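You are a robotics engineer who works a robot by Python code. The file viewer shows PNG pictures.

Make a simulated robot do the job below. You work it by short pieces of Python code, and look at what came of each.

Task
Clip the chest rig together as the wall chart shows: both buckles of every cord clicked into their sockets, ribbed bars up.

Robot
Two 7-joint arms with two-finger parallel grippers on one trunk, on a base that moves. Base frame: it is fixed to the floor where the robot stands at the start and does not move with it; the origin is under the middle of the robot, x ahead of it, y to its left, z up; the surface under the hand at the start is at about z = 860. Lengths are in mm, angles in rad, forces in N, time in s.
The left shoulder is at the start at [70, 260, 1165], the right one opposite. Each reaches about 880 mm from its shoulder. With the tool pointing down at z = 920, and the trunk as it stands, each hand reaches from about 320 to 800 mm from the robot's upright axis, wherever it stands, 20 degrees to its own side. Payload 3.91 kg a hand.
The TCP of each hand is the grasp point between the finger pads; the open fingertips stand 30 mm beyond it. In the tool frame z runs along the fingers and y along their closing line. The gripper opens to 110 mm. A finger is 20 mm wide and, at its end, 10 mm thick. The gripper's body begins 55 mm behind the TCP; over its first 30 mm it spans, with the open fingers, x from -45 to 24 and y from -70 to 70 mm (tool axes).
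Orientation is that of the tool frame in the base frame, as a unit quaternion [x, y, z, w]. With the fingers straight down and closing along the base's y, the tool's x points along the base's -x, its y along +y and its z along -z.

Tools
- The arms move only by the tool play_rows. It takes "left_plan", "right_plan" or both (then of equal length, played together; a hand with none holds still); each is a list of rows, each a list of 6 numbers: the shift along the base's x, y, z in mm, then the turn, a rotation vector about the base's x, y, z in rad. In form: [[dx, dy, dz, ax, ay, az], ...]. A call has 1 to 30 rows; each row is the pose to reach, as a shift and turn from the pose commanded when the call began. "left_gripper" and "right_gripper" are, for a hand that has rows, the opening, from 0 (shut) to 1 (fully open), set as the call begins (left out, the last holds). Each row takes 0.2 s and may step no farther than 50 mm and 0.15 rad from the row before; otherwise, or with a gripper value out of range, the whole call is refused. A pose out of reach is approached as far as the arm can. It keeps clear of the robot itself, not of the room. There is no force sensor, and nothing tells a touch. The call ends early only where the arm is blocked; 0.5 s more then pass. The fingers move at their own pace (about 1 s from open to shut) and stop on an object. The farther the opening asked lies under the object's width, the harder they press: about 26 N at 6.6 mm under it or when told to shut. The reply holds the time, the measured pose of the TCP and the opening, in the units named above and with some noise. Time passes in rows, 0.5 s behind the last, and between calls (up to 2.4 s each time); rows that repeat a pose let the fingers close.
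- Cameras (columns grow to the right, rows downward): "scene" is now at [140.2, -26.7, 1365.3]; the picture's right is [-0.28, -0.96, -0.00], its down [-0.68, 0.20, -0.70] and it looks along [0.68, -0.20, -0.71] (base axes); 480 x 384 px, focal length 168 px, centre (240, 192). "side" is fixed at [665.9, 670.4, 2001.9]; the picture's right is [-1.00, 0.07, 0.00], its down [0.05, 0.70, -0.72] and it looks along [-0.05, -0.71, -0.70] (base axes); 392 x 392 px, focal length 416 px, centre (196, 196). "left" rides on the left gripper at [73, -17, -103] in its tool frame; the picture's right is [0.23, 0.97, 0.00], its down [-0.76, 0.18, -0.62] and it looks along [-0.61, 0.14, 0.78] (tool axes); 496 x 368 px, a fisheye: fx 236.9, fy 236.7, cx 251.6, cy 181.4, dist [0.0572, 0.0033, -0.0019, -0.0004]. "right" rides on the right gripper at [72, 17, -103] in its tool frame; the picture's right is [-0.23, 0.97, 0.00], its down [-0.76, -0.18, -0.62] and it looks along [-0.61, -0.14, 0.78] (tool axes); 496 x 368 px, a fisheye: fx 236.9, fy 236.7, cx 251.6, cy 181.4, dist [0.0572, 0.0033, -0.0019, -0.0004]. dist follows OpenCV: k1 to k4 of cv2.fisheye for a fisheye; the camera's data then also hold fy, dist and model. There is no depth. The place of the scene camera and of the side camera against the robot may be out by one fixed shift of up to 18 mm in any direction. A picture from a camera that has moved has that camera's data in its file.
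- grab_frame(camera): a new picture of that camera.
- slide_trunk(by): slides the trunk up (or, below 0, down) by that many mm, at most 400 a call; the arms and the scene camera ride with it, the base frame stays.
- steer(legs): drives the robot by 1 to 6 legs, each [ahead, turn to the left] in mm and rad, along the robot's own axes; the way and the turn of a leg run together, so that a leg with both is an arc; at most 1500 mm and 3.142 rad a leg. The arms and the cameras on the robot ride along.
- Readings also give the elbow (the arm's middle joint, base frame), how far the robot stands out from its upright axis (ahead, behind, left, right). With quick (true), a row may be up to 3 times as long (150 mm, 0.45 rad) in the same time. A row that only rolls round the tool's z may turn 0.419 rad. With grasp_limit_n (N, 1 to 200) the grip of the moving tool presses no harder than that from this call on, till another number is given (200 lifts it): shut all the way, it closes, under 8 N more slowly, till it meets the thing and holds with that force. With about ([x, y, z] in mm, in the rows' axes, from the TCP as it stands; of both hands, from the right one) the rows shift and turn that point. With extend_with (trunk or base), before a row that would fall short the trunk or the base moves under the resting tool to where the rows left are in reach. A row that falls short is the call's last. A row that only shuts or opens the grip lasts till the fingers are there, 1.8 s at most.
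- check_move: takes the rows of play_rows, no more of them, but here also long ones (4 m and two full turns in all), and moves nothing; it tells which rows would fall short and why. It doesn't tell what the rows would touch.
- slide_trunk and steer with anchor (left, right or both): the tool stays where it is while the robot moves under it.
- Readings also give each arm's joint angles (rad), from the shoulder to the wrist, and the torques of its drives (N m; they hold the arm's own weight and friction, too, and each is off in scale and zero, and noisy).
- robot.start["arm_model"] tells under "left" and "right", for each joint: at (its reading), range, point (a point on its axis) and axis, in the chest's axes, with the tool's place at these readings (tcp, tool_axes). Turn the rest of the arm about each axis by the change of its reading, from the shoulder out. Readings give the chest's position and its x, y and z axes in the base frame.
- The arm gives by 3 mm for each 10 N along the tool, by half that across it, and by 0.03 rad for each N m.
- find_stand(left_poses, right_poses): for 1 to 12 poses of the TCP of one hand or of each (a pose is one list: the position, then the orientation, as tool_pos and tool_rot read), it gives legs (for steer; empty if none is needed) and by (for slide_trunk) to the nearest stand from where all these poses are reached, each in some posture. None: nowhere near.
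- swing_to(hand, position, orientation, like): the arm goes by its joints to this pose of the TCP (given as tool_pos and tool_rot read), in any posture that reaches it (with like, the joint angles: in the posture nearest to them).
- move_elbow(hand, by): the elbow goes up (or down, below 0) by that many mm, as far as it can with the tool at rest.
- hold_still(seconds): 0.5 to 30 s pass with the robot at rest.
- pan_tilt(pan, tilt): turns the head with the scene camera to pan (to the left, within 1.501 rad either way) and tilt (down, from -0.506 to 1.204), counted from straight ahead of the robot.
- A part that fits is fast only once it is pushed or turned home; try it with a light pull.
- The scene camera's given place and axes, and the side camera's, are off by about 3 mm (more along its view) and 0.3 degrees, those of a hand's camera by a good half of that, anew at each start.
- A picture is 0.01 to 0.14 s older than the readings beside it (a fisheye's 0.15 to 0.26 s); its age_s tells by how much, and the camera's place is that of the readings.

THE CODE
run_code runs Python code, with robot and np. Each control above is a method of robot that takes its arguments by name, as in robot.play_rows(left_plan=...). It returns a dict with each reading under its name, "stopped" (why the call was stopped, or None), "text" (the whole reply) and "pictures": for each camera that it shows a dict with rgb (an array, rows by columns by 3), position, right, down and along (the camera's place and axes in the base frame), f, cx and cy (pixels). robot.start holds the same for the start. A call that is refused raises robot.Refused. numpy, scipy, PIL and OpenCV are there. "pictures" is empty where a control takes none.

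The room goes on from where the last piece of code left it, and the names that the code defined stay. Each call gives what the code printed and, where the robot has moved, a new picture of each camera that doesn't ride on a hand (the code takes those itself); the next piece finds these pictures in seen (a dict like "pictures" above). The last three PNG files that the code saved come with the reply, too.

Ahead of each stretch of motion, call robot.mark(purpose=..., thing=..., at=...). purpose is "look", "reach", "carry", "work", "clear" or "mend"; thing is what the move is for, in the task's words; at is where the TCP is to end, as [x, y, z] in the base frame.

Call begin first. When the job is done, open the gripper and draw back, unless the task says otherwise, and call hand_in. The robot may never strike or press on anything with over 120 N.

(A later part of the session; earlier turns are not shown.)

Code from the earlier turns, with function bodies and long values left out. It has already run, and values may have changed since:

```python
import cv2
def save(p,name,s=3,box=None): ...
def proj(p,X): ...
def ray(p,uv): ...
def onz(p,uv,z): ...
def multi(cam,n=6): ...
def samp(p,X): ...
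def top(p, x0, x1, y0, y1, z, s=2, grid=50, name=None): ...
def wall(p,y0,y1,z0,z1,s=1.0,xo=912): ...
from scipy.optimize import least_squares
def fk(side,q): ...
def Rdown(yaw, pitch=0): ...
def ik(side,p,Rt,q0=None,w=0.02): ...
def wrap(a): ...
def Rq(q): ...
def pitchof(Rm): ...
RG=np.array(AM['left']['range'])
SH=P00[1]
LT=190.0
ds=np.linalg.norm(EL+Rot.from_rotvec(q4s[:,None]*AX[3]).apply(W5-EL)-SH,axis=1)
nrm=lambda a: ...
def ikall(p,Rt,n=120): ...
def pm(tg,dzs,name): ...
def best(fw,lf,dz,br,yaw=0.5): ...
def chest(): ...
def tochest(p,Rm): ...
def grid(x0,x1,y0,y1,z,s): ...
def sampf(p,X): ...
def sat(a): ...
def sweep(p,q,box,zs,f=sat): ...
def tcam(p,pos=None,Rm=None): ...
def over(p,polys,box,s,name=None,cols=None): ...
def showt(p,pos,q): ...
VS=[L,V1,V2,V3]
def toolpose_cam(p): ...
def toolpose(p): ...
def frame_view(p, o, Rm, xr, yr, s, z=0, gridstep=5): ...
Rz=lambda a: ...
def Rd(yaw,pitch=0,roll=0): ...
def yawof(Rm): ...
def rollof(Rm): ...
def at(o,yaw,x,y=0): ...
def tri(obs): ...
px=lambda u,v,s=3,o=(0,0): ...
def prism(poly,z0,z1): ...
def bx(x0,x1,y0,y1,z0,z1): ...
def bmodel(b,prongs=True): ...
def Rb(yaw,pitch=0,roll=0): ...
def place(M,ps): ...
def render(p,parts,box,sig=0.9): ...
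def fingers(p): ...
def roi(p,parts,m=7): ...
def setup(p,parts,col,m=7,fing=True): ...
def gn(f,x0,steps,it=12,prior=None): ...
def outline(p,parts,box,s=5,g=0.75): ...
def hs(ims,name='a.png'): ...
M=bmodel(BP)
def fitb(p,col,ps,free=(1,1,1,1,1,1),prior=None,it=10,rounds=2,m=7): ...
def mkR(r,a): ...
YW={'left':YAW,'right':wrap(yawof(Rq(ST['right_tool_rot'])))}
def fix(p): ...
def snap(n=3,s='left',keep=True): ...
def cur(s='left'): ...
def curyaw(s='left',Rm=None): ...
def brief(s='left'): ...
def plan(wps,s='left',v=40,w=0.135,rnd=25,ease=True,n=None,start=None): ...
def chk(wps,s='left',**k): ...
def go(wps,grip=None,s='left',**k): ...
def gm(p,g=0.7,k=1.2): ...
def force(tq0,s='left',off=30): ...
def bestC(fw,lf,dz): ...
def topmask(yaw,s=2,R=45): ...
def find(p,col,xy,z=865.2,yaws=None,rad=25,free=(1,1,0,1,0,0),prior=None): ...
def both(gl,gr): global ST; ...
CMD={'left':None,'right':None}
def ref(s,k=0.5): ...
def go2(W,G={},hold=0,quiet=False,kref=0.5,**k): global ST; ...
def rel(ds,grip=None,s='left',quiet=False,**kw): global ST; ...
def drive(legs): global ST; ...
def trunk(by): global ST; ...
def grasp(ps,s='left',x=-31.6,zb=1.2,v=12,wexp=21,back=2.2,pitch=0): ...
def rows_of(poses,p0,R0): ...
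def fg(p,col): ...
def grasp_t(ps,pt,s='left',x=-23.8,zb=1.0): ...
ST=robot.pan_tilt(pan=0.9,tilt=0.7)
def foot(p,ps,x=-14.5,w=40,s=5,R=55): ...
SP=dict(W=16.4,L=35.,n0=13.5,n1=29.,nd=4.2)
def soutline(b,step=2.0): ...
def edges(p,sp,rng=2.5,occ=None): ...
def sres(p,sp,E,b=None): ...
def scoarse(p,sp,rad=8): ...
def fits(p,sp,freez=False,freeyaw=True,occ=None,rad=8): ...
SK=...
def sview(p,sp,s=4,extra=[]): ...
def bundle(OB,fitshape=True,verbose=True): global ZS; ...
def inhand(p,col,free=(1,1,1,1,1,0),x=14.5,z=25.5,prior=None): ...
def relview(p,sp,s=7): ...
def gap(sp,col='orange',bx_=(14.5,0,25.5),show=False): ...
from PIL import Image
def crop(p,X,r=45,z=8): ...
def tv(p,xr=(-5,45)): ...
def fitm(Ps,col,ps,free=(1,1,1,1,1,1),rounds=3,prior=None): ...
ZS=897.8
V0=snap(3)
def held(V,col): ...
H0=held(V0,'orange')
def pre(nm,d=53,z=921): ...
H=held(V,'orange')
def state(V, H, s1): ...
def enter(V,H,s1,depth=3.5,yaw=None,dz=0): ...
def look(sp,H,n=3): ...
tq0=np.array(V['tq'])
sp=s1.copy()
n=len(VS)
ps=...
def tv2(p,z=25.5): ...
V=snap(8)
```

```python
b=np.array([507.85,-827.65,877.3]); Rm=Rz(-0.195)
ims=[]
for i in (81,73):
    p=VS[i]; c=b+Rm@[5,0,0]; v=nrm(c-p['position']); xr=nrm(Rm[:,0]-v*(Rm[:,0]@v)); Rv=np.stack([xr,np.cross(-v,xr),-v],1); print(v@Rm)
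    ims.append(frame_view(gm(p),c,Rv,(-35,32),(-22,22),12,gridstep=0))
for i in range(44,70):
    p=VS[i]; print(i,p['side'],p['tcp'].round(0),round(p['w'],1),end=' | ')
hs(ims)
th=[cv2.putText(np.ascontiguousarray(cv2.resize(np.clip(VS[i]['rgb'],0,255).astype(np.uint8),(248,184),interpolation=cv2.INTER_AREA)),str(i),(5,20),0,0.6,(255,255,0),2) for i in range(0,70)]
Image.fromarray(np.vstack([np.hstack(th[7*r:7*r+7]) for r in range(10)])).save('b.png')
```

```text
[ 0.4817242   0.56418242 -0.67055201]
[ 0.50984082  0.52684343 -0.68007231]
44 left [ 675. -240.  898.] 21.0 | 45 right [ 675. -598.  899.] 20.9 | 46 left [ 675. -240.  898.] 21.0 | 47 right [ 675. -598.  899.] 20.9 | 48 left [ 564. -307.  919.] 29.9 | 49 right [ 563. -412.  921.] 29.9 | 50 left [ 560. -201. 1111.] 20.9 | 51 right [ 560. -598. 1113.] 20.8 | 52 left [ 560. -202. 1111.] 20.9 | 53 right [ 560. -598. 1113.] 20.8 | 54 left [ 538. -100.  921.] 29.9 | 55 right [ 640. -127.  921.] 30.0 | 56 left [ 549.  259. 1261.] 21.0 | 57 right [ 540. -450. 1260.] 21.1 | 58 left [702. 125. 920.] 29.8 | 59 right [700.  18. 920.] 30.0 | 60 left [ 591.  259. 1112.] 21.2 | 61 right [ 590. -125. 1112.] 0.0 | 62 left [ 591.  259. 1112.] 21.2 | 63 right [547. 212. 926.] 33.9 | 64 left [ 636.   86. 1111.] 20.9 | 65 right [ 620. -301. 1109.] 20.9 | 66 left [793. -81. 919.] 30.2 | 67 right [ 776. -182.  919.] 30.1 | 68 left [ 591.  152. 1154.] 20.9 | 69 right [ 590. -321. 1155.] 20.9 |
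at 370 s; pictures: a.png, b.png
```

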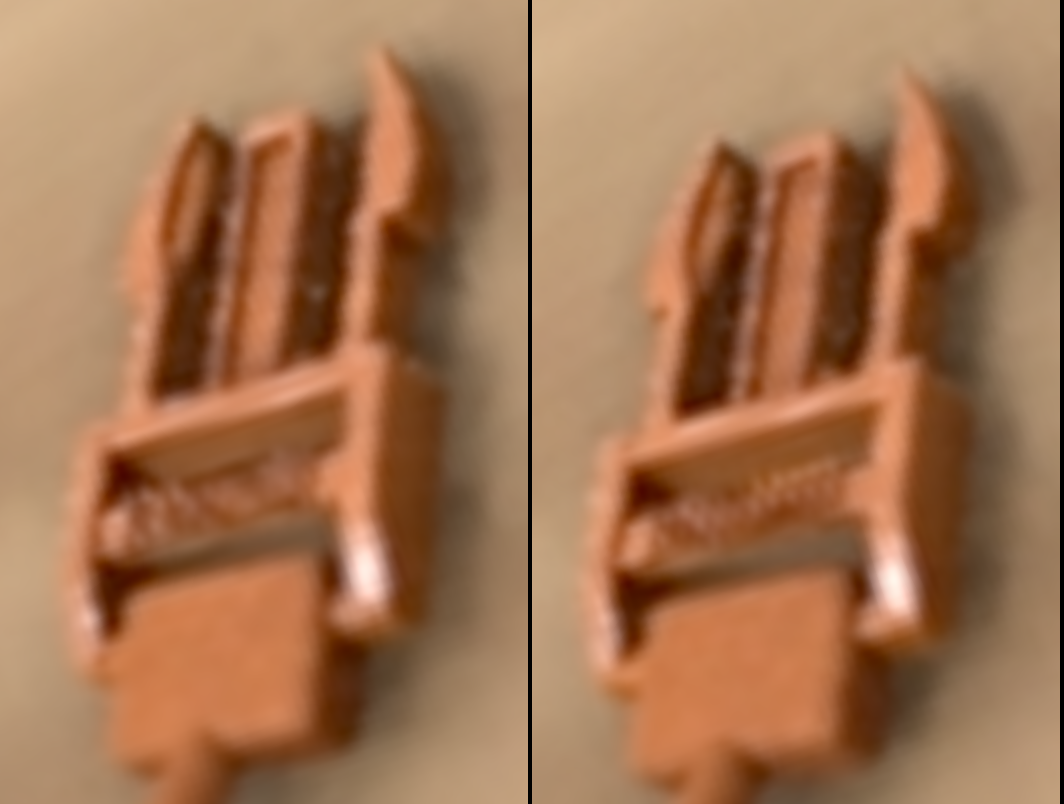

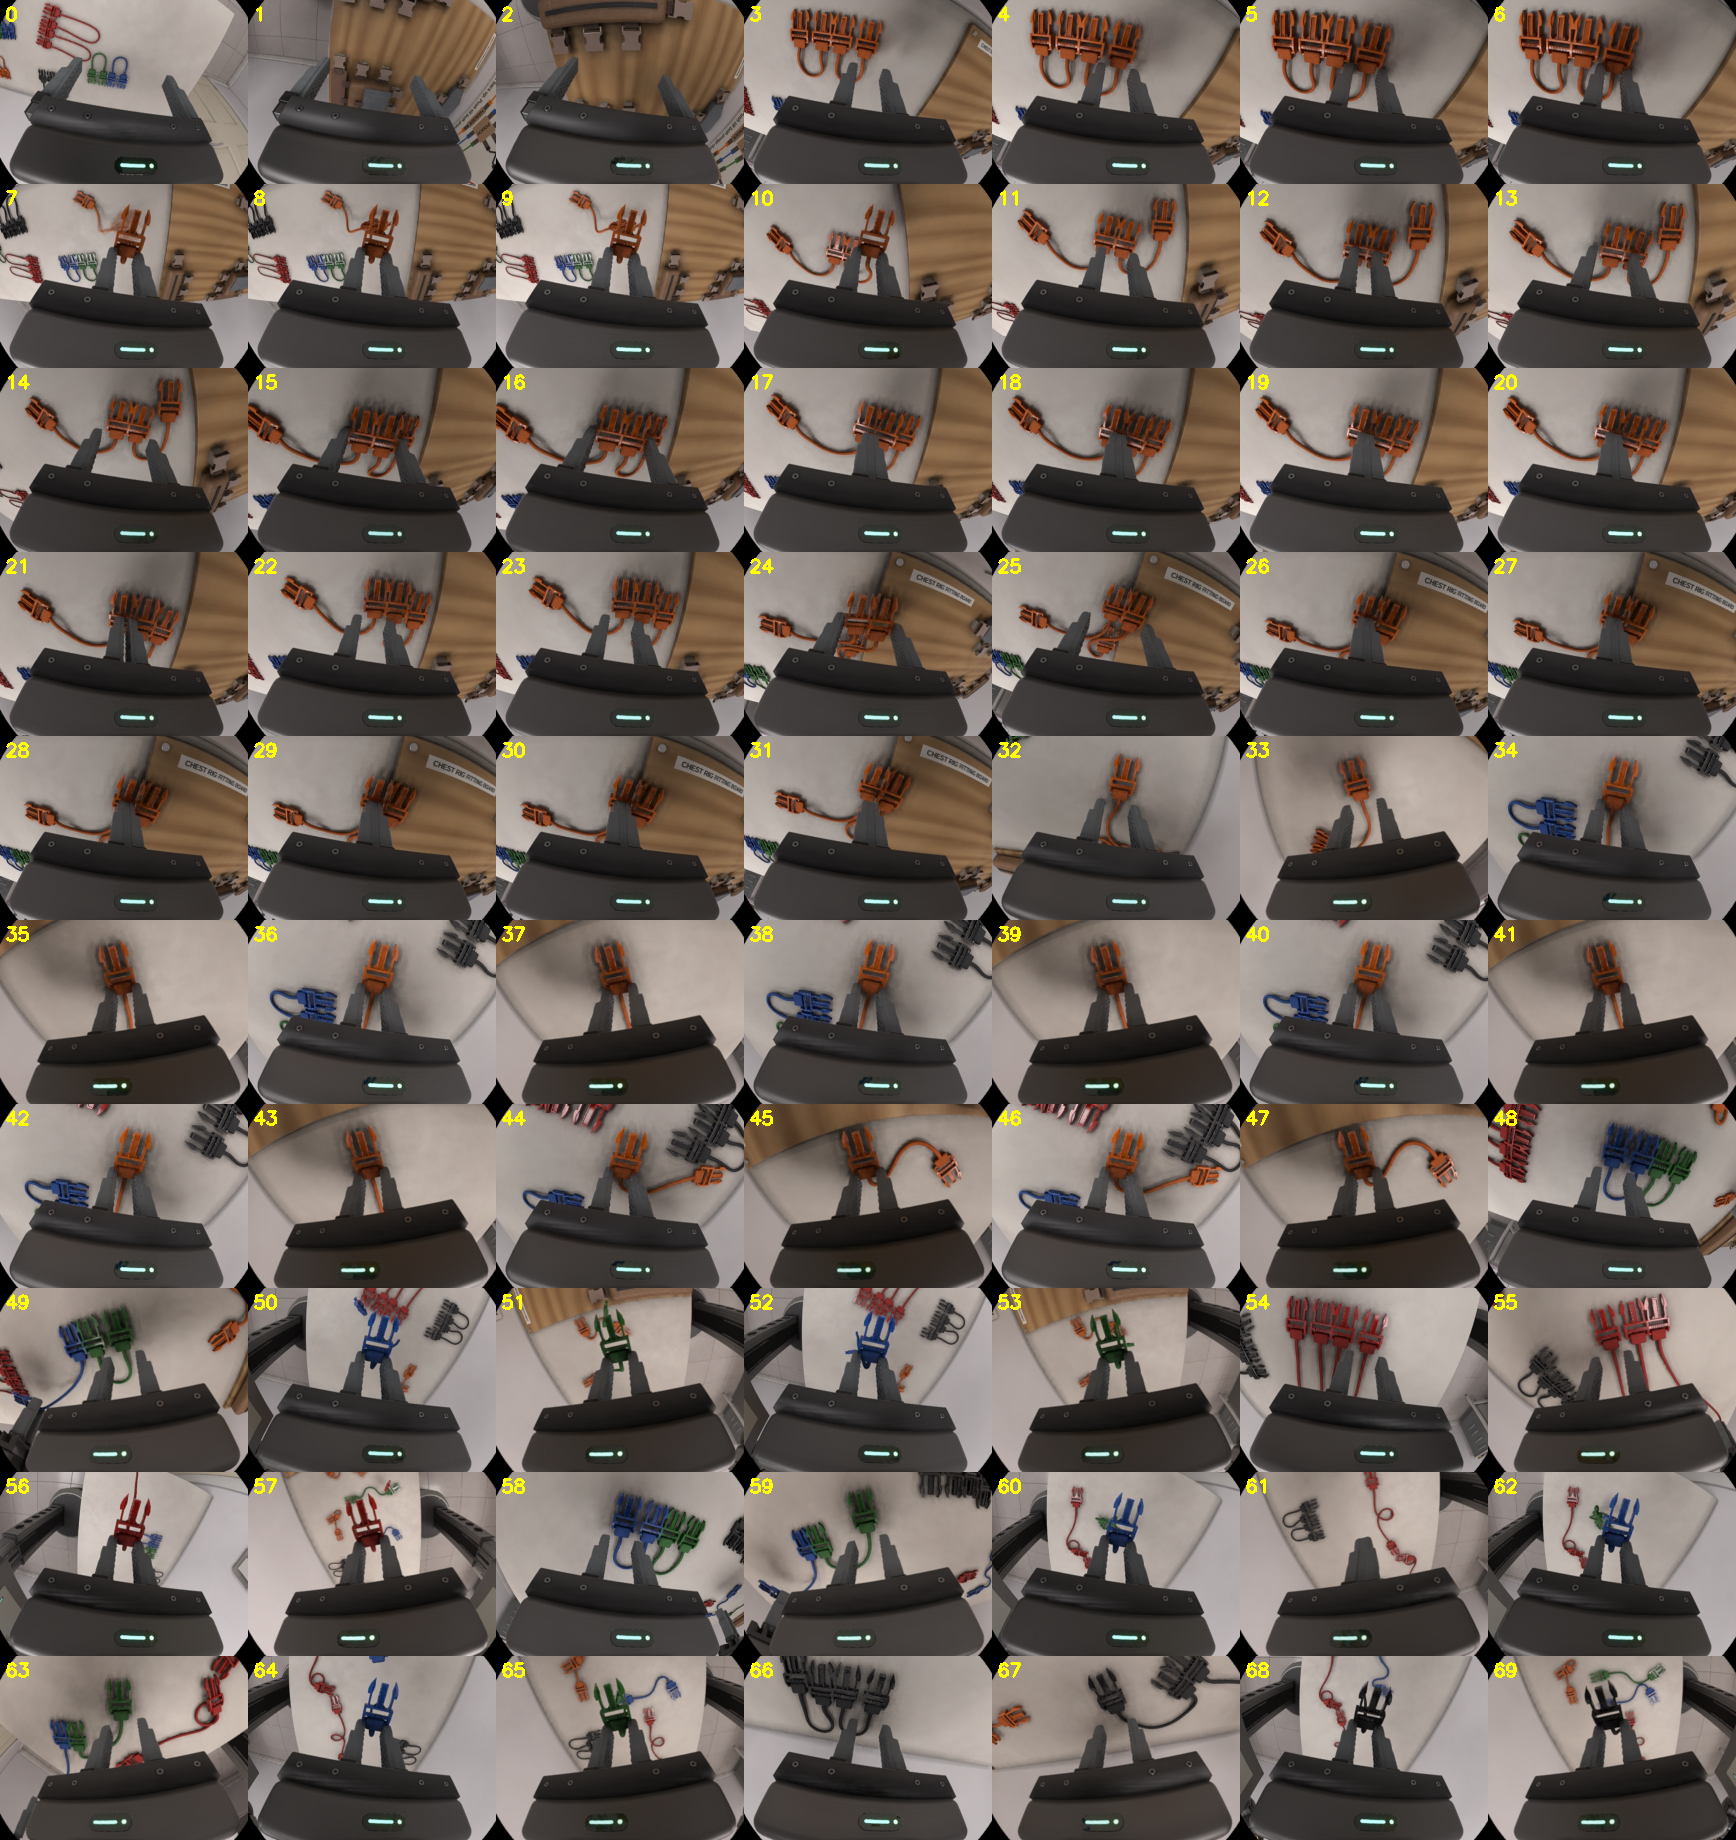

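```python
rel([(0,0,0.6),(0,0,1.2),(0,0,1.7)],quiet=True)
V,s1,d=look(sp,H,5)
hs([tv2(VS[-2]),tv2(V)])
```

```text
tip in socket [1.03 0.32 3.91] face at -27.0 tcp z 923.6 cmd 923.1 pitch -0.001 sz 898.3 F [-0.1  0.2 -0.1] e 0.25
at 371 s; pictures: scene, side, a.png
```

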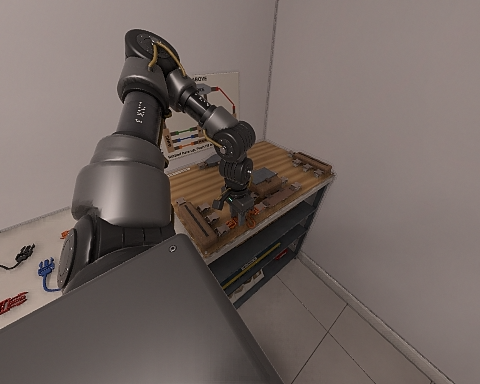

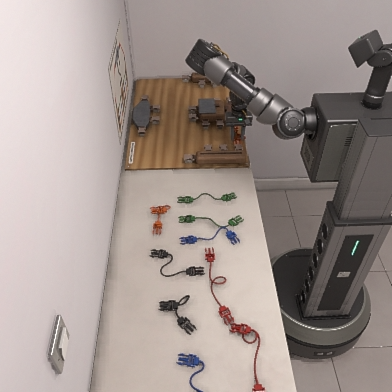

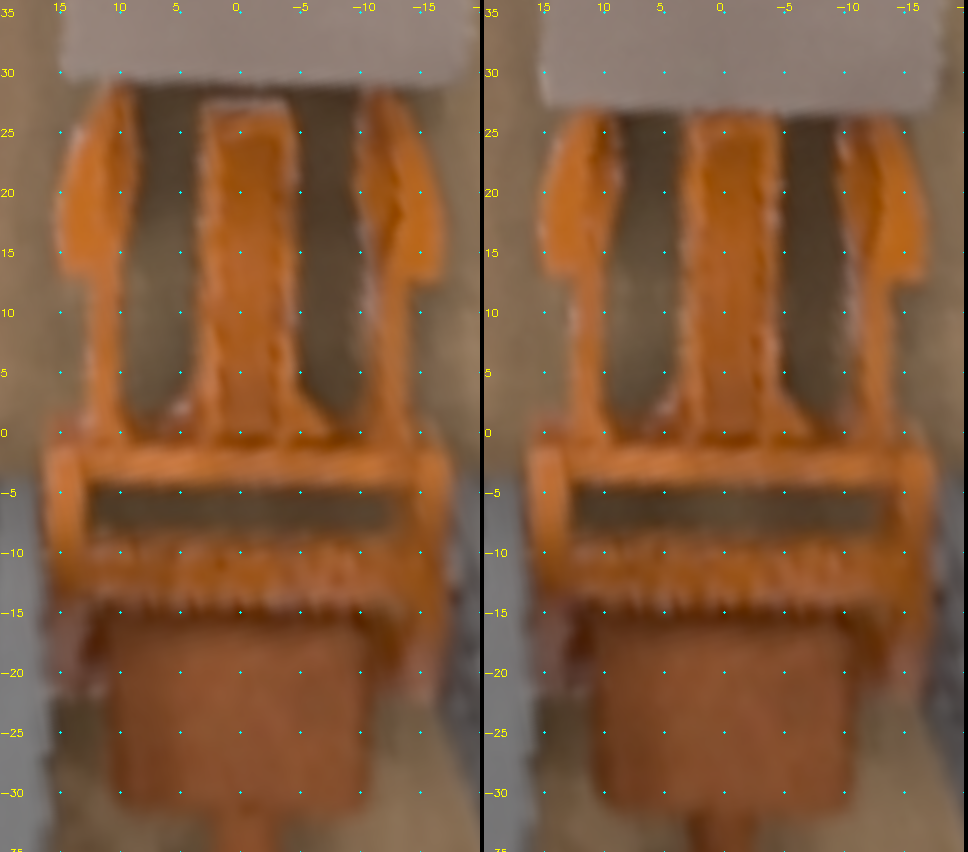

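```python
hs([tv2(VS[81]),tv2(VS[83]),tv2(VS[85])])
def fits6(p,sp,occ=None):
    sp=np.array(sp,float); E=edges(p,sp,1.5,occ); X,_,_=soutline(SP); ok,uv,nv=E
    f=lambda x:np.sum((proj(p,X@Rb(*x[3:6]).T+x[:3])-uv)*nv,1)[ok]
    s=least_squares(f,np.r_[sp,0,0],loss='cauchy',f_scale=0.3,x_scale=[1,1,3,.03,.1,.1]); cov=np.linalg.inv(s.jac.T@s.jac)*0.25**2
    return s.x,np.sqrt(np.diag(cov)),ok.sum()
p=VS[86]
for nm in ('Lg_s','Lg_c','Lb_c'):
    x,y,a=SK[nm]; s_,E,e=fits(p,np.r_[x,y,898,a],freez=True); r=fits6(p,s_); print(nm,r[0].round(3),r[1].round(3),r[2])
for i in (70,72):
    p=VS[i]; x,y,a=SK['Lr_s']; s_,E,e=fits(p,np.r_[x,y,898,a],freez=True); r=fits6(p,s_); print(i,r[0].round(3),r[1].round(3),r[2])
```

```text
Lg_s [ 5.05911e+02 -7.66536e+02  8.97206e+02  1.54500e+00 -1.20000e-02
 -2.60000e-02] [0.387 0.415 0.892 0.005 0.009 0.01 ] 48
Lg_c [ 5.03759e+02 -9.14731e+02  8.99362e+02 -1.57400e+00 -1.70000e-02
  2.60000e-02] [0.355 0.594 0.824 0.005 0.007 0.008] 50
Lb_c [ 4.39480e+02 -9.12618e+02  8.99892e+02 -1.59300e+00 -1.90000e-02
  6.00000e-03] [1.261 0.987 1.391 0.006 0.01  0.006] 51
70 [ 6.15758e+02 -6.93288e+02  8.95987e+02  3.09600e+00  2.40000e-02
 -1.20000e-02] [0.403 0.154 0.725 0.006 0.008 0.012] 51
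72 [ 6.12473e+02 -6.94105e+02  8.95596e+02  3.07300e+00  1.00000e-03
 -3.20000e-02] [0.328 0.098 0.382 0.006 0.004 0.008] 50
at 371 s; pictures: a.png
```

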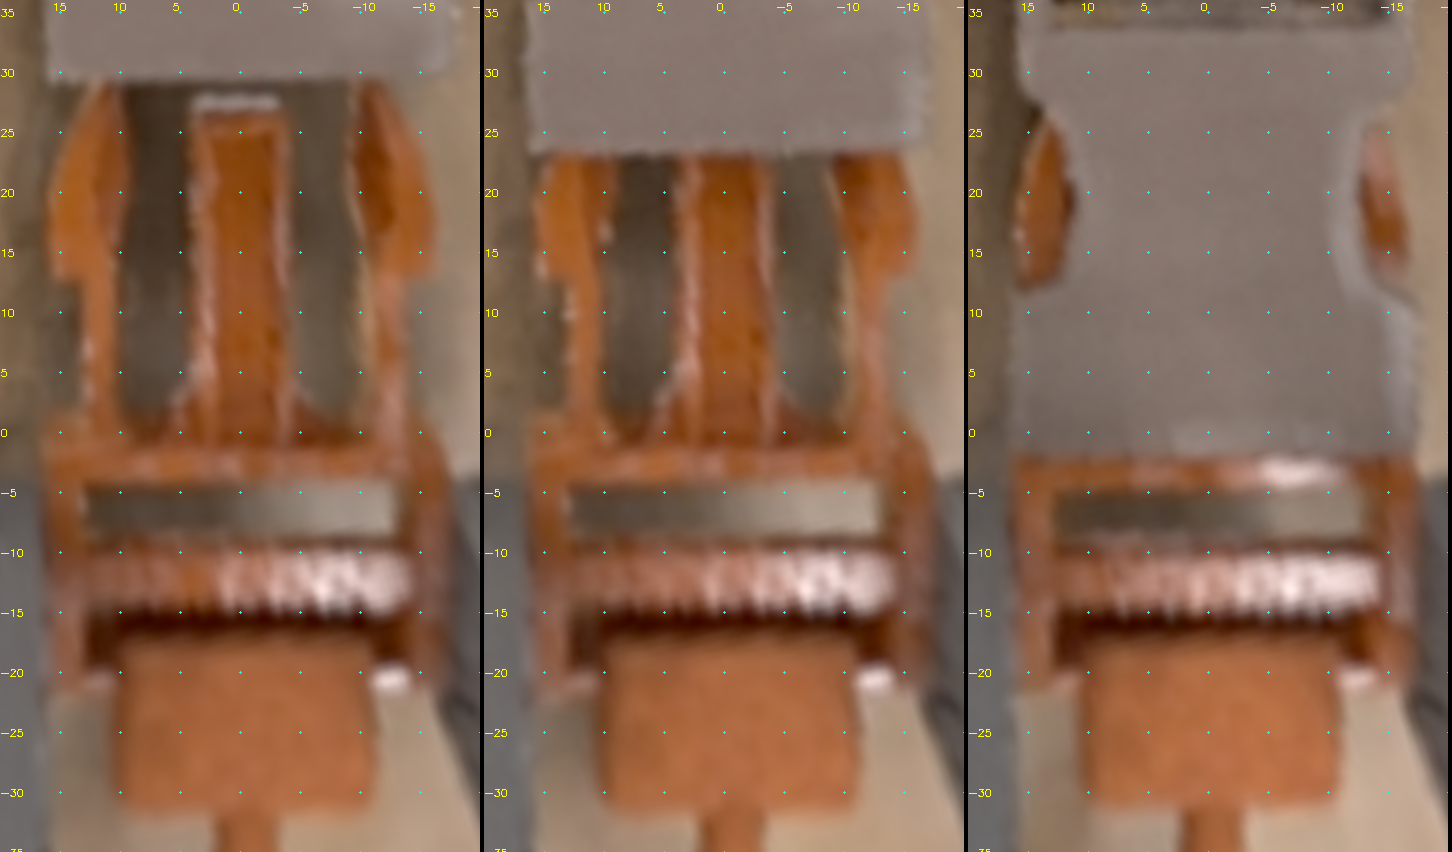

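```python
def push(sp,d,over=3.0,dz=-3.0):
    f=Rz(sp[3])[:,0]; L=28-d[0]+over; lat=Rz(sp[3])[:,1]*(-d[1])*0.6
    rel([f*L*k+lat*min(1,3*k)+[0,0,dz*min(1,k*1.25)] for k in (0.1,0.26,0.45,0.64,0.8,0.92,1)],quiet=True)
def pull(sp,back=8):
    f=Rz(sp[3])[:,0]; rel([-f*back/2,-f*back],quiet=True)
push(sp,d)
V,s1,d=look(sp,H); Vh=V
ims=[tv2(V)]
if d[0]>27:
    pull(sp); V,s1,d=look(sp,H); ims.append(tv2(V))
hs(ims)
```

```text
tip in socket [28.41 -0.57 -0.97] face at 0.4 tcp z 920.2 cmd 920.1 pitch -0.001 sz 899.8 F [ 4.4  1.7 -2.4] e 0.17
  tip in socket [28.79 -0.33  0.17] face at 0.8 tcp z 920.2 cmd 920.1 pitch 0.012 sz 899.3 F [-10.9  -1.   -1.6] e 0.12
at 374 s; pictures: scene, side, a.png
```

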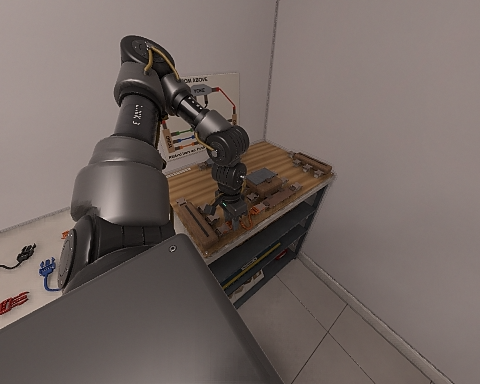

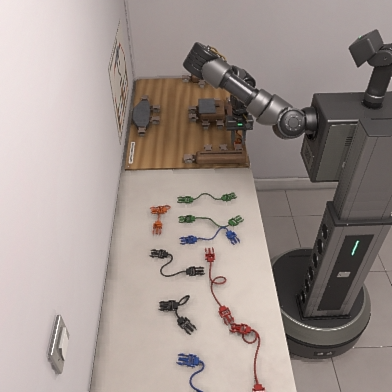

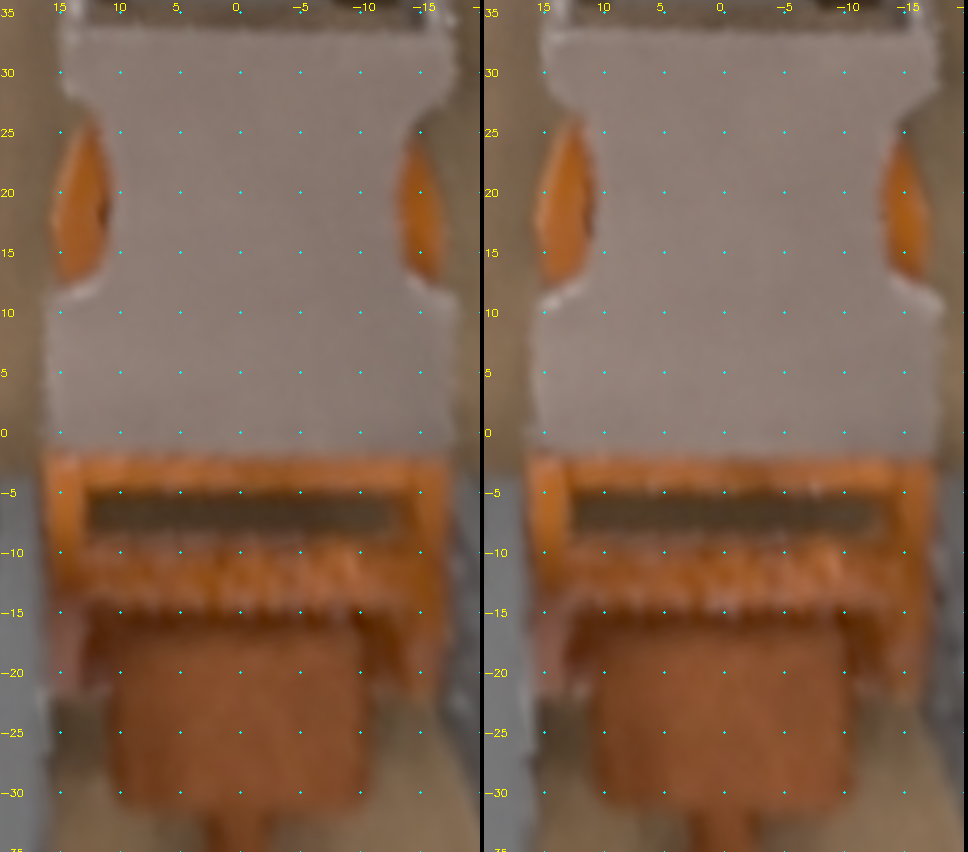

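```python
S=multi('side',8); C=multi('scene',6)
top(S,330,900,-720,330,863,s=1.4,name='b.png')
def zoom(p,x0,y0,x1,y1,z): return cv2.resize(np.clip(p['rgb'],0,255).astype(np.uint8)[y0:y1,x0:x1],None,fx=z,fy=z,interpolation=cv2.INTER_CUBIC)
hs([zoom(S,140,185,280,392,5)])
```

```text
at 374 s; pictures: b.png, a.png
```

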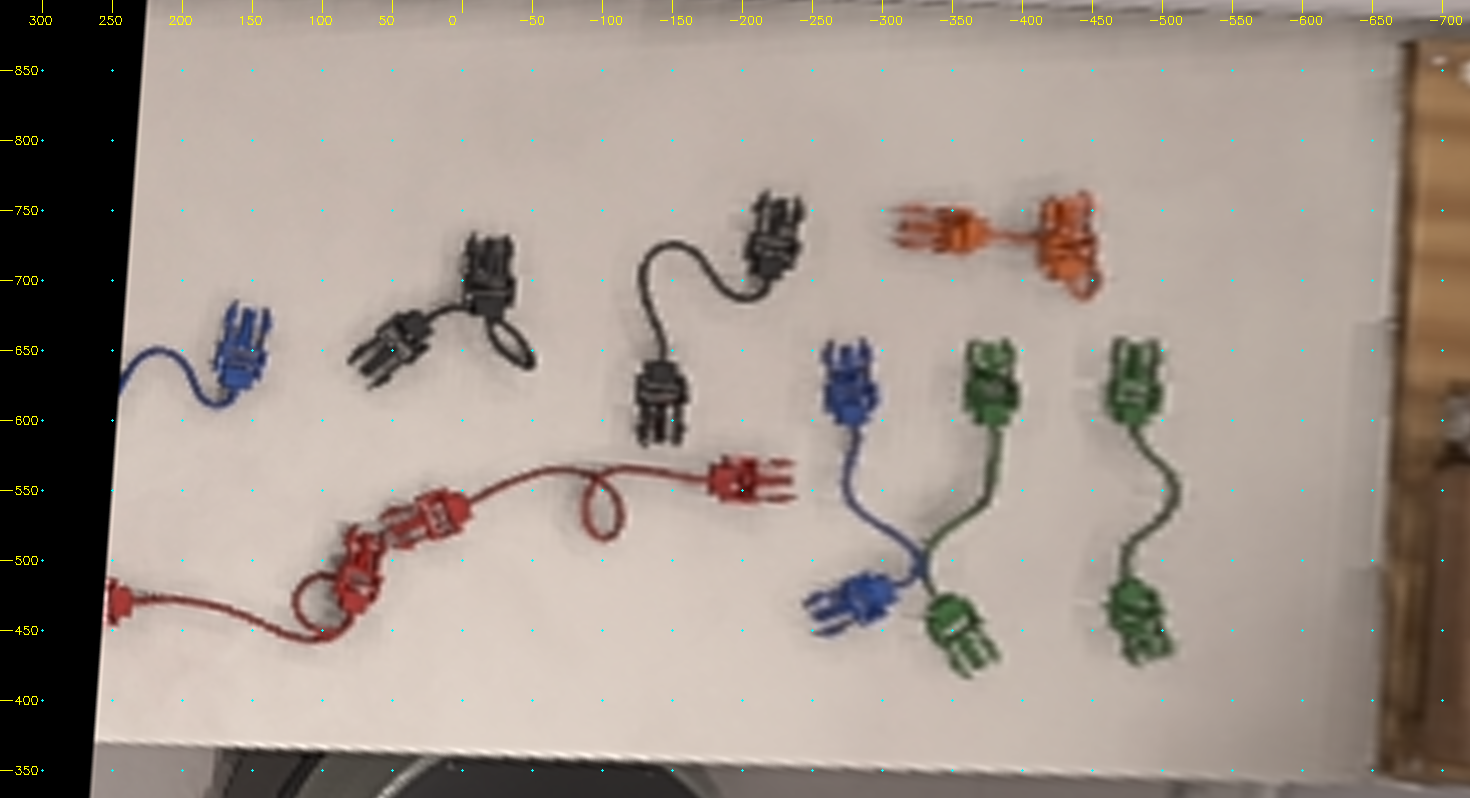

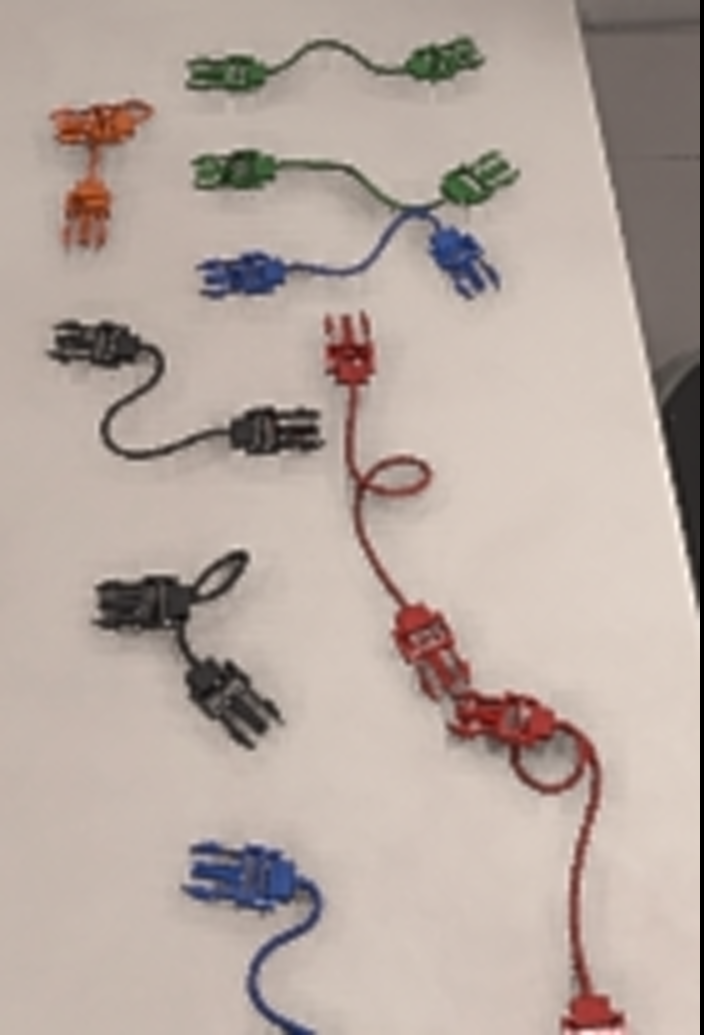

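```python
def release(sp,back=8,w=42):
    p0=cur('left')[0]; robot.mark(purpose='clear',thing='clicked buckle',at=[p0[0],p0[1],960]); rel([Rz(sp[3])[:,0]*(back-3.5)],grip=w,quiet=True); return p0
def hover(col,xy,yaw,via,zb=865.2,dz=22,grip=None,thing=None,rad=14,dy=0.35,**k):
    global V,ps
    g=at(xy,yaw,-14.5); robot.mark(purpose='reach',thing=thing or col+' cord buckle',at=[g[0],g[1],zb+26])
    go(via+[(*g,zb+26+dz,yaw)],grip=grip,**k)
    V=snap(3); V['wood']=zb>870
    ps=find(V,col,xy,z=zb,yaws=(yaw-dy,yaw+dy),rad=rad)
    q,e,_=fitb(V,col,[ps]); print('  6dof',q[0].round(3).tolist(),'%.3f'%e)
    hs([cv2.resize(np.clip(V['rgb'],0,255).astype(np.uint8),None,fx=1.5,fy=1.5,interpolation=cv2.INTER_CUBIC),foot(V,ps)])
p0=cur('left')[0]
g=at((623,-272),0.1,-14.5)
via=[(p0[0],p0[1],972,YW['left']),(480,-640,1000,0.9),(g[0]-5,g[1]-25,950,0.12)]
ok=chk(via+[(*g,891,0.1)])
chk(via+[(*g,891,0.1),(g[0]-30,g[1],1000,0.1),(590,-300,1140,-0.3),(660,-600,1140,-1.5),(640,-800,1130,-2.4),(590,-845,1092,-2.6),(525,-846,1040,-2.5),(452,-850,970,-2.0),(437,-900,920,-1.6)])
```

```text
check: left hand would fall short: row 3, 4, 5, 6, 7, 8, 9, 10, 11, 12, 13, 14, 15, 16, 17, 18 (row 3: joint 2, 4 at its end (1 is at the shoulder); short by 37.0 mm and 0.14 rad; another posture of the arm reaches the last pose; with extend_with the robot looks for a place from which the rows are in reach)
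check: left hand would fall short: row 3, 4, 5, 6, 7, 8, 9, 10, 11, 12, 13, 14, 15, 16, 17, 18 (row 3: joint 2, 4 at its end (1 is at the shoulder); short by 75.0 mm and 0.279 rad; another posture of the arm reaches the last pose; with extend_with the robot looks for a place from which the rows are in reach)
at 374 s; pictures: scene, side
```

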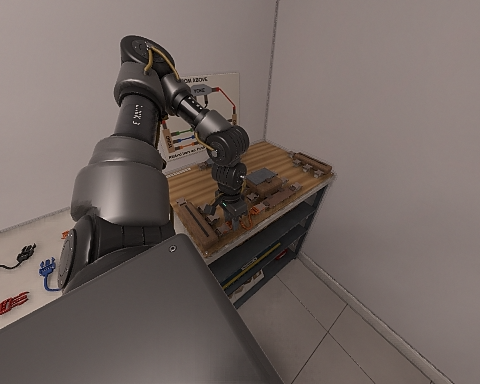

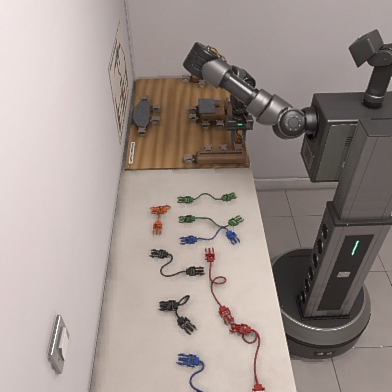

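```python
via=[(p0[0],p0[1],962,YW['left']),(560,-790,975,1.1),(660,-600,975,0.7),(660,-400,965,0.3),(g[0]+3,g[1]-10,940,0.12)]
ok=chk(via+[(*g,891,0.1)])
print(ST['chest position'],SH)
chk(via+[(*g,891,0.1),(g[0]+5,g[1]+5,1000,0.1),(630,-290,1140,-0.2),(700,-560,1140,-1.4),(660,-790,1135,-2.3),(590,-845,1092,-2.6),(525,-846,1040,-2.5),(452,-850,970,-2.0),(437,-900,920,-1.6)])
```

```text
check: every row is in reach
[-6.0, -442.9, 1161.2] [6.97282520e+01 2.60300026e+02 1.32115864e-01]
check: left hand would fall short: row 21, 22, 23, 24, 25, 26, 27, 28, 29, 30 (row 21: joint 2, 5 at its end (1 is at the shoulder); short by 23.0 mm and 0.087 rad; another posture of the arm reaches the last pose; with extend_with the robot looks for a place from which the rows are in reach)
at 374 s; pictures: scene, side
```

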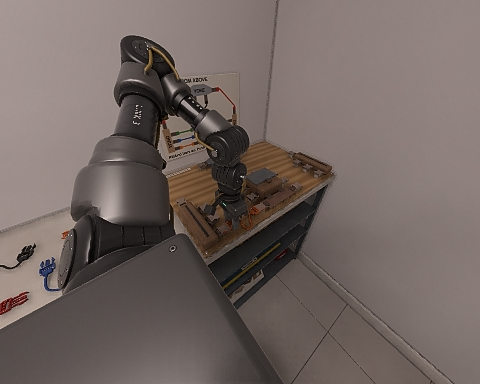

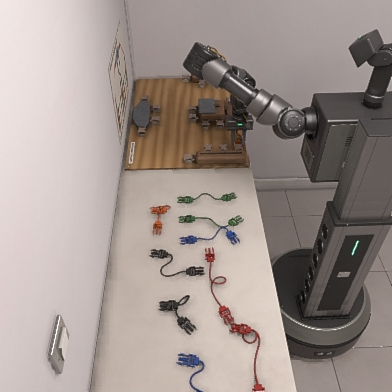

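```python
print(RG.round(2), LT, ds.min(), ds.max())
def marg(w,dz=0,da=0,dl=0,full=False):
    p,Rm=tochest(w[:3],Rd(*np.r_[w[3:],np.zeros(6-len(w))])); Q=ikall(p-[da,dl,dz],Rm,90)
    Q=Q[Q[:,1]>1.5] if len(Q) else Q
    if not len(Q): return -1
    m=np.minimum(Q[:,:6]-RG[:6,0],RG[:6,1]-Q[:,:6]).min(1); i=m.argmax()
    return Q[i] if full else round(float(m[i]),2)
WP=[(609,-273,891,0.1),(630,-290,1140,-0.2),(700,-560,1140,-1.4),(660,-790,1135,-2.3),(590,-845,1092,-2.6),(452,-850,970,-2),(437,-900,920,-1.6),(440,-820,920,1.54),(570,-840,903,0),(770,-890,920,-1.6),(700,-990,920,0),(600,-1000,920,3.1)]
for dz in (0,50,100,150,200): print(dz,[marg(w,dz) for w in WP])
```

```text
[[-1.15  2.97]
 [-0.4   2.57]
 [-2.57  2.57]
 [ 0.03  2.51]
 [-1.47  1.47]
 [-2.01  2.01]
 [-3.    3.  ]] 190.0 284.214797216387 613.8405724453348
0 [0.11, -1, 0.09, 0.23, 0.28, 0.38, 0.32, 0.27, 0.52, 0.18, 0.01, 0.15]
50 [0.1, 0.04, 0.15, 0.29, 0.35, 0.39, 0.24, 0.31, 0.47, 0.03, -1, 0.05]
100 [0.28, 0.08, 0.21, 0.36, 0.42, 0.36, 0.14, 0.24, 0.27, -1, -1, -1]
150 [0.45, 0.13, 0.28, 0.44, 0.48, 0.22, -1, 0.06, 0.05, -1, -1, -1]
200 [0.61, 0.16, 0.35, 0.53, 0.52, 0.04, -1, -1, -1, -1, -1, -1]
at 374 s; pictures: none, as the robot has not moved
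```

```python
p0=release(sp)
trunk(80)
g=at((623,-272),0.1,-14.5)
via=[(560,-790,1000,1.1),(660,-600,990,0.7),(660,-400,970,0.3),(g[0]+3,g[1]-10,940,0.12)]
ok=chk(via+[(*g,891,0.1)])
chk(via+[(*g,891,0.1),(g[0],g[1],1000,0.1),(630,-310,1135,-0.2),(700,-560,1140,-1.4),(660,-790,1135,-2.3),(590,-845,1092,-2.6),(525,-846,1040,-2.5),(452,-850,970,-2.0),(437,-900,920,-1.6)])
if ok: hover('blue',(623,-272),0.1,via,rnd=60,v=45)
```

```text
chest [-6.8, -446.3, 1240.4] 
check: every row is in reach
check: left hand would fall short: row 22, 23, 24, 25, 26, 27, 28, 29, 30 (row 22: joint 2, 5 at its end (1 is at the shoulder); short by 32.0 mm and 0.122 rad; another posture of the arm reaches the last pose; with extend_with the robot looks for a place from which the rows are in reach)
l t 380.0 [ 607.2 -272.   914.6] ypr 0.104 -0.001 -0.001 w 42.4 q [0.92, 2.48, -2.44, 1.89, -0.23, 0.19, -0.58] 
fit [622.03, -270.549, 865.2, 0.053, 0.0, 0.0] err 0.019
  6dof [622.567, -270.39, 866.6, 0.051, -0.021, 0.043] 0.017
at 380 s; pictures: scene, side, a.png
```

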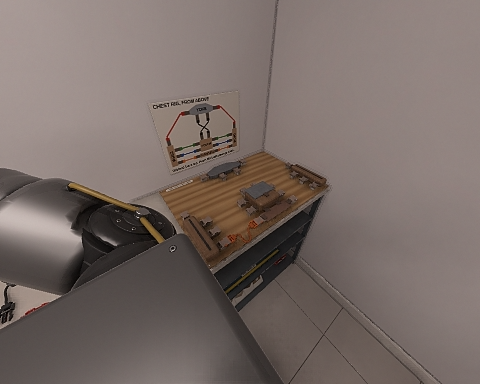

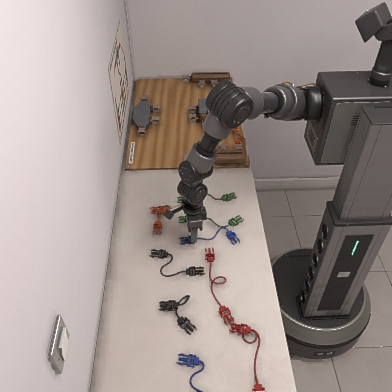

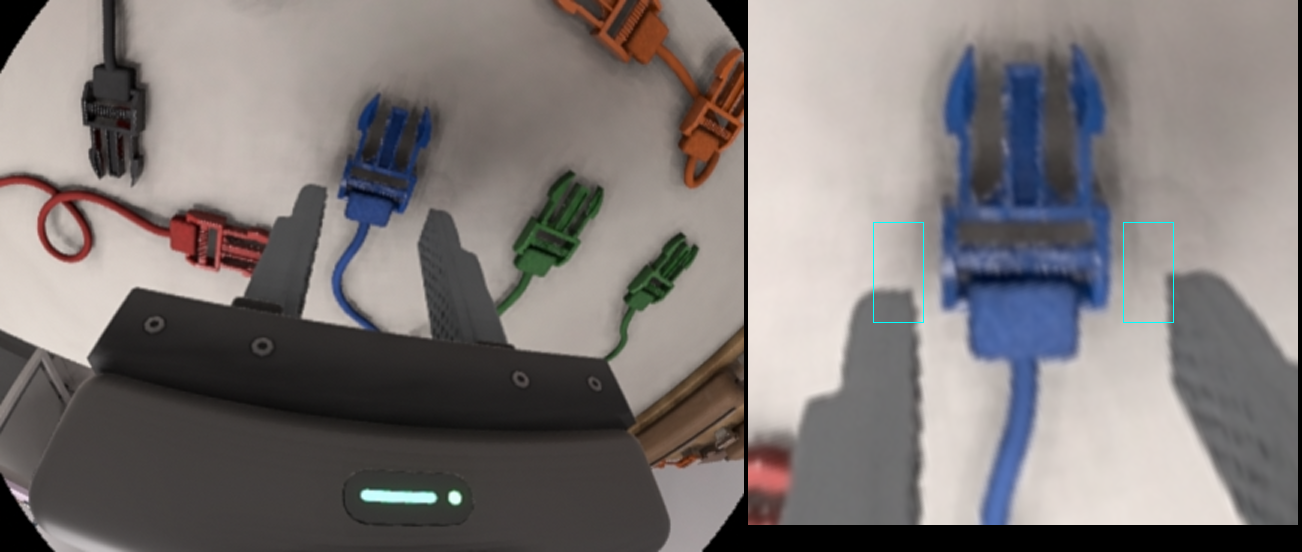

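```python
ps[:2]+=[0.2,0.05]
def take(ps,col):
    global V0,H0,zg
    grasp(ps,x=-14.5,wexp=32.2,back=0,v=14)
    V0=snap(4); V0['wood']=ps[2]>870; H0=held(V0,col); zg=V0['tcp'][2]-(ps[2]-865.2); print('  grasp height (bench-equivalent) %.1f cmd %.1f'%(zg,CMD['left'][0][2]-(ps[2]-865.2)))
take(ps,'blue')
g=cur('left')[0]
tail=[(660,-790,1135,-2.3),(590,-845,1092,-2.6),(525,-846,1040,-2.5),(452,-850,970,-2.0),(437,-900,920,-1.6)]
for mid in ([(630,-310,1135,-0.2),(700,-560,1140,-1.4)],[(640,-300,1125,-0.2),(760,-450,1125,-1.0),(760,-620,1125,-1.6)],[(640,-290,1125,-0.2),(790,-420,1125,-1.0),(800,-620,1125,-1.6)]):
    chk([(g[0],g[1],1000,0.05)]+mid+tail)
```

```text
l t 382.3 [ 608.9 -271.3  891.5] ypr 0.050 -0.002 0.001 w 32.4 q [0.98, 2.45, -2.5, 1.85, -0.22, 0.17, -0.64] 
  held o [14.33  0.11 24.98] tip [42.32  0.17 25.76] dyaw -0.002 pitch -0.028 err 0.023
  grasp height (bench-equivalent) 891.5 cmd 891.2
check: left hand would fall short: row 17, 18, 19, 20, 21, 22, 23, 24, 25, 26, 27, 28, 29, 30 (row 17: joint 2, 5 at its end (1 is at the shoulder); short by 29.0 mm and 0.105 rad; another posture of the arm reaches the last pose; with extend_with the robot looks for a place from which the rows are in reach)
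check: every row is in reach
check: every row is in reach
at 382 s; pictures: scene, side
```

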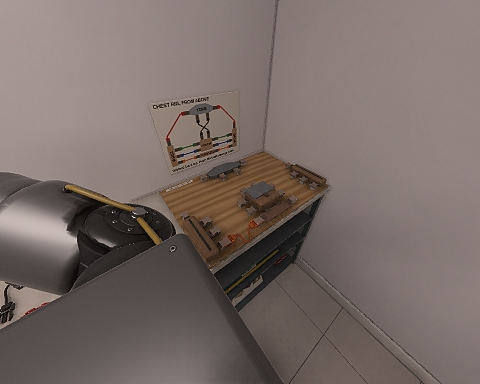

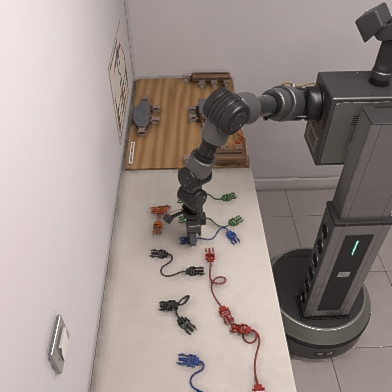

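```python
robot.mark(purpose='carry',thing='blue cord',at=[437,-861,923])
go([(g[0],g[1],960,0.05),(600,-275,1060,0.0),(625,-290,1130,-0.2)],v=30,rnd=40)
def sidez(x0=120,y0=60,x1=290,y1=300,z=4,n=1): return zoom(multi('side',n),x0,y0,x1,y1,z)
hs([sidez()])
```

```text
l t 384.8 [ 625.5 -290.6 1130.8] ypr -0.199 -0.001 -0.001 w 32.4 q [0.18, 2.56, -2.4, 1.92, 0.35, 0.65, -0.65]
at 385 s; pictures: scene, side, a.png
```

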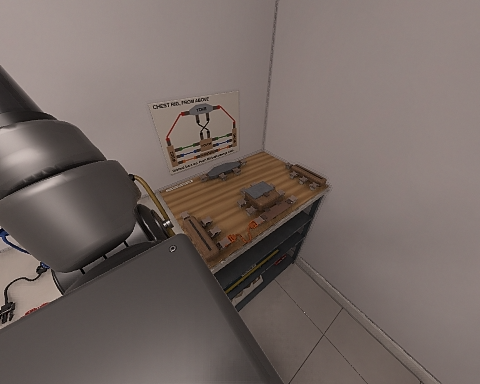

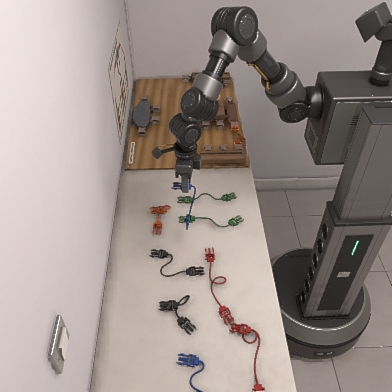

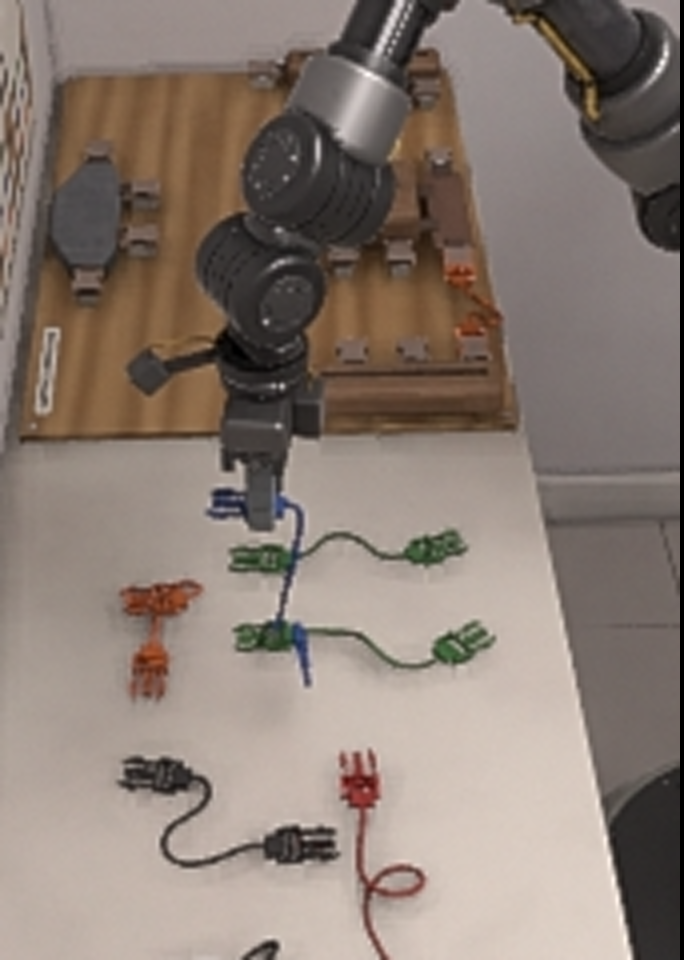

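```python
SK['Lb_c']=(436.8,-914.8,-1.603); SK['Lg_c']=(502.6,-916.8,-1.603); SK['Lg_s']=(507,-767,1.538); SK['Lb_s']=(441.3,-765.8,1.538)
P=pre('Lb_c',54,923); print(P)
W=[(760,-450,1130,-1.0),(755,-630,1130,-1.65),(670,-815,1125,-2.4),(590,-848,1092,-2.6),(525,-846,1040,-2.5),(452,-848,970,-2.0),(P[0]+1,P[1]+3,932,P[3]-0.05),P]
def measure(nm,col,yaw=None,show=True):
    global V,H,sp,tq0
    V=snap(4); V['wood']=True; H=held(V,col)
    x,y,a=SK[nm]; s1,E,e=fits(V,np.r_[x,y,ZS,a],freez=True,occ=place(M,H['ps']),rad=12); print(' socket',s1.round(3),'e %.2f n %d'%(e,E[0].sum()),'tcp',V['tcp'].round(1),'cmd',CMD['left'][0].round(1),'h %.1f'%(V['tcp'][2]-s1[2]))
    tq0=np.array(V['tq']); sp=s1.copy(); sp[3]=a+0.4*wrap(s1[3]-a)
    if show: hs([cv2.resize(np.clip(V['rgb'],0,255).astype(np.uint8),None,fx=2,fy=2,interpolation=cv2.INTER_CUBIC),tv(V,(-35,55))])
if chk(W):
    go(W,v=30,rnd=60)
    measure('Lb_c','blue')
```

```text
(np.float64(438.53869778958745), np.float64(-860.8279986474794), 923, np.float64(-1.603))
check: every row is in reach
l t 396.0 [ 439.  -859.8  922.8] ypr -1.604 -0.000 0.009 w 32.5 q [-0.88, 2.33, 0.11, 2.06, -0.57, 0.05, -0.66] 
  held o [13.51  0.09 26.35] tip [41.48 -0.37 27.51] dyaw 0.016 pitch -0.041 err 0.052
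 socket [ 436.625 -913.107  897.684   -1.592] e 0.12 n 37 tcp [ 439.  -859.8  922.8] cmd [ 438.5 -860.8  923. ] h 25.1
at 396 s; pictures: scene, side, a.png
```

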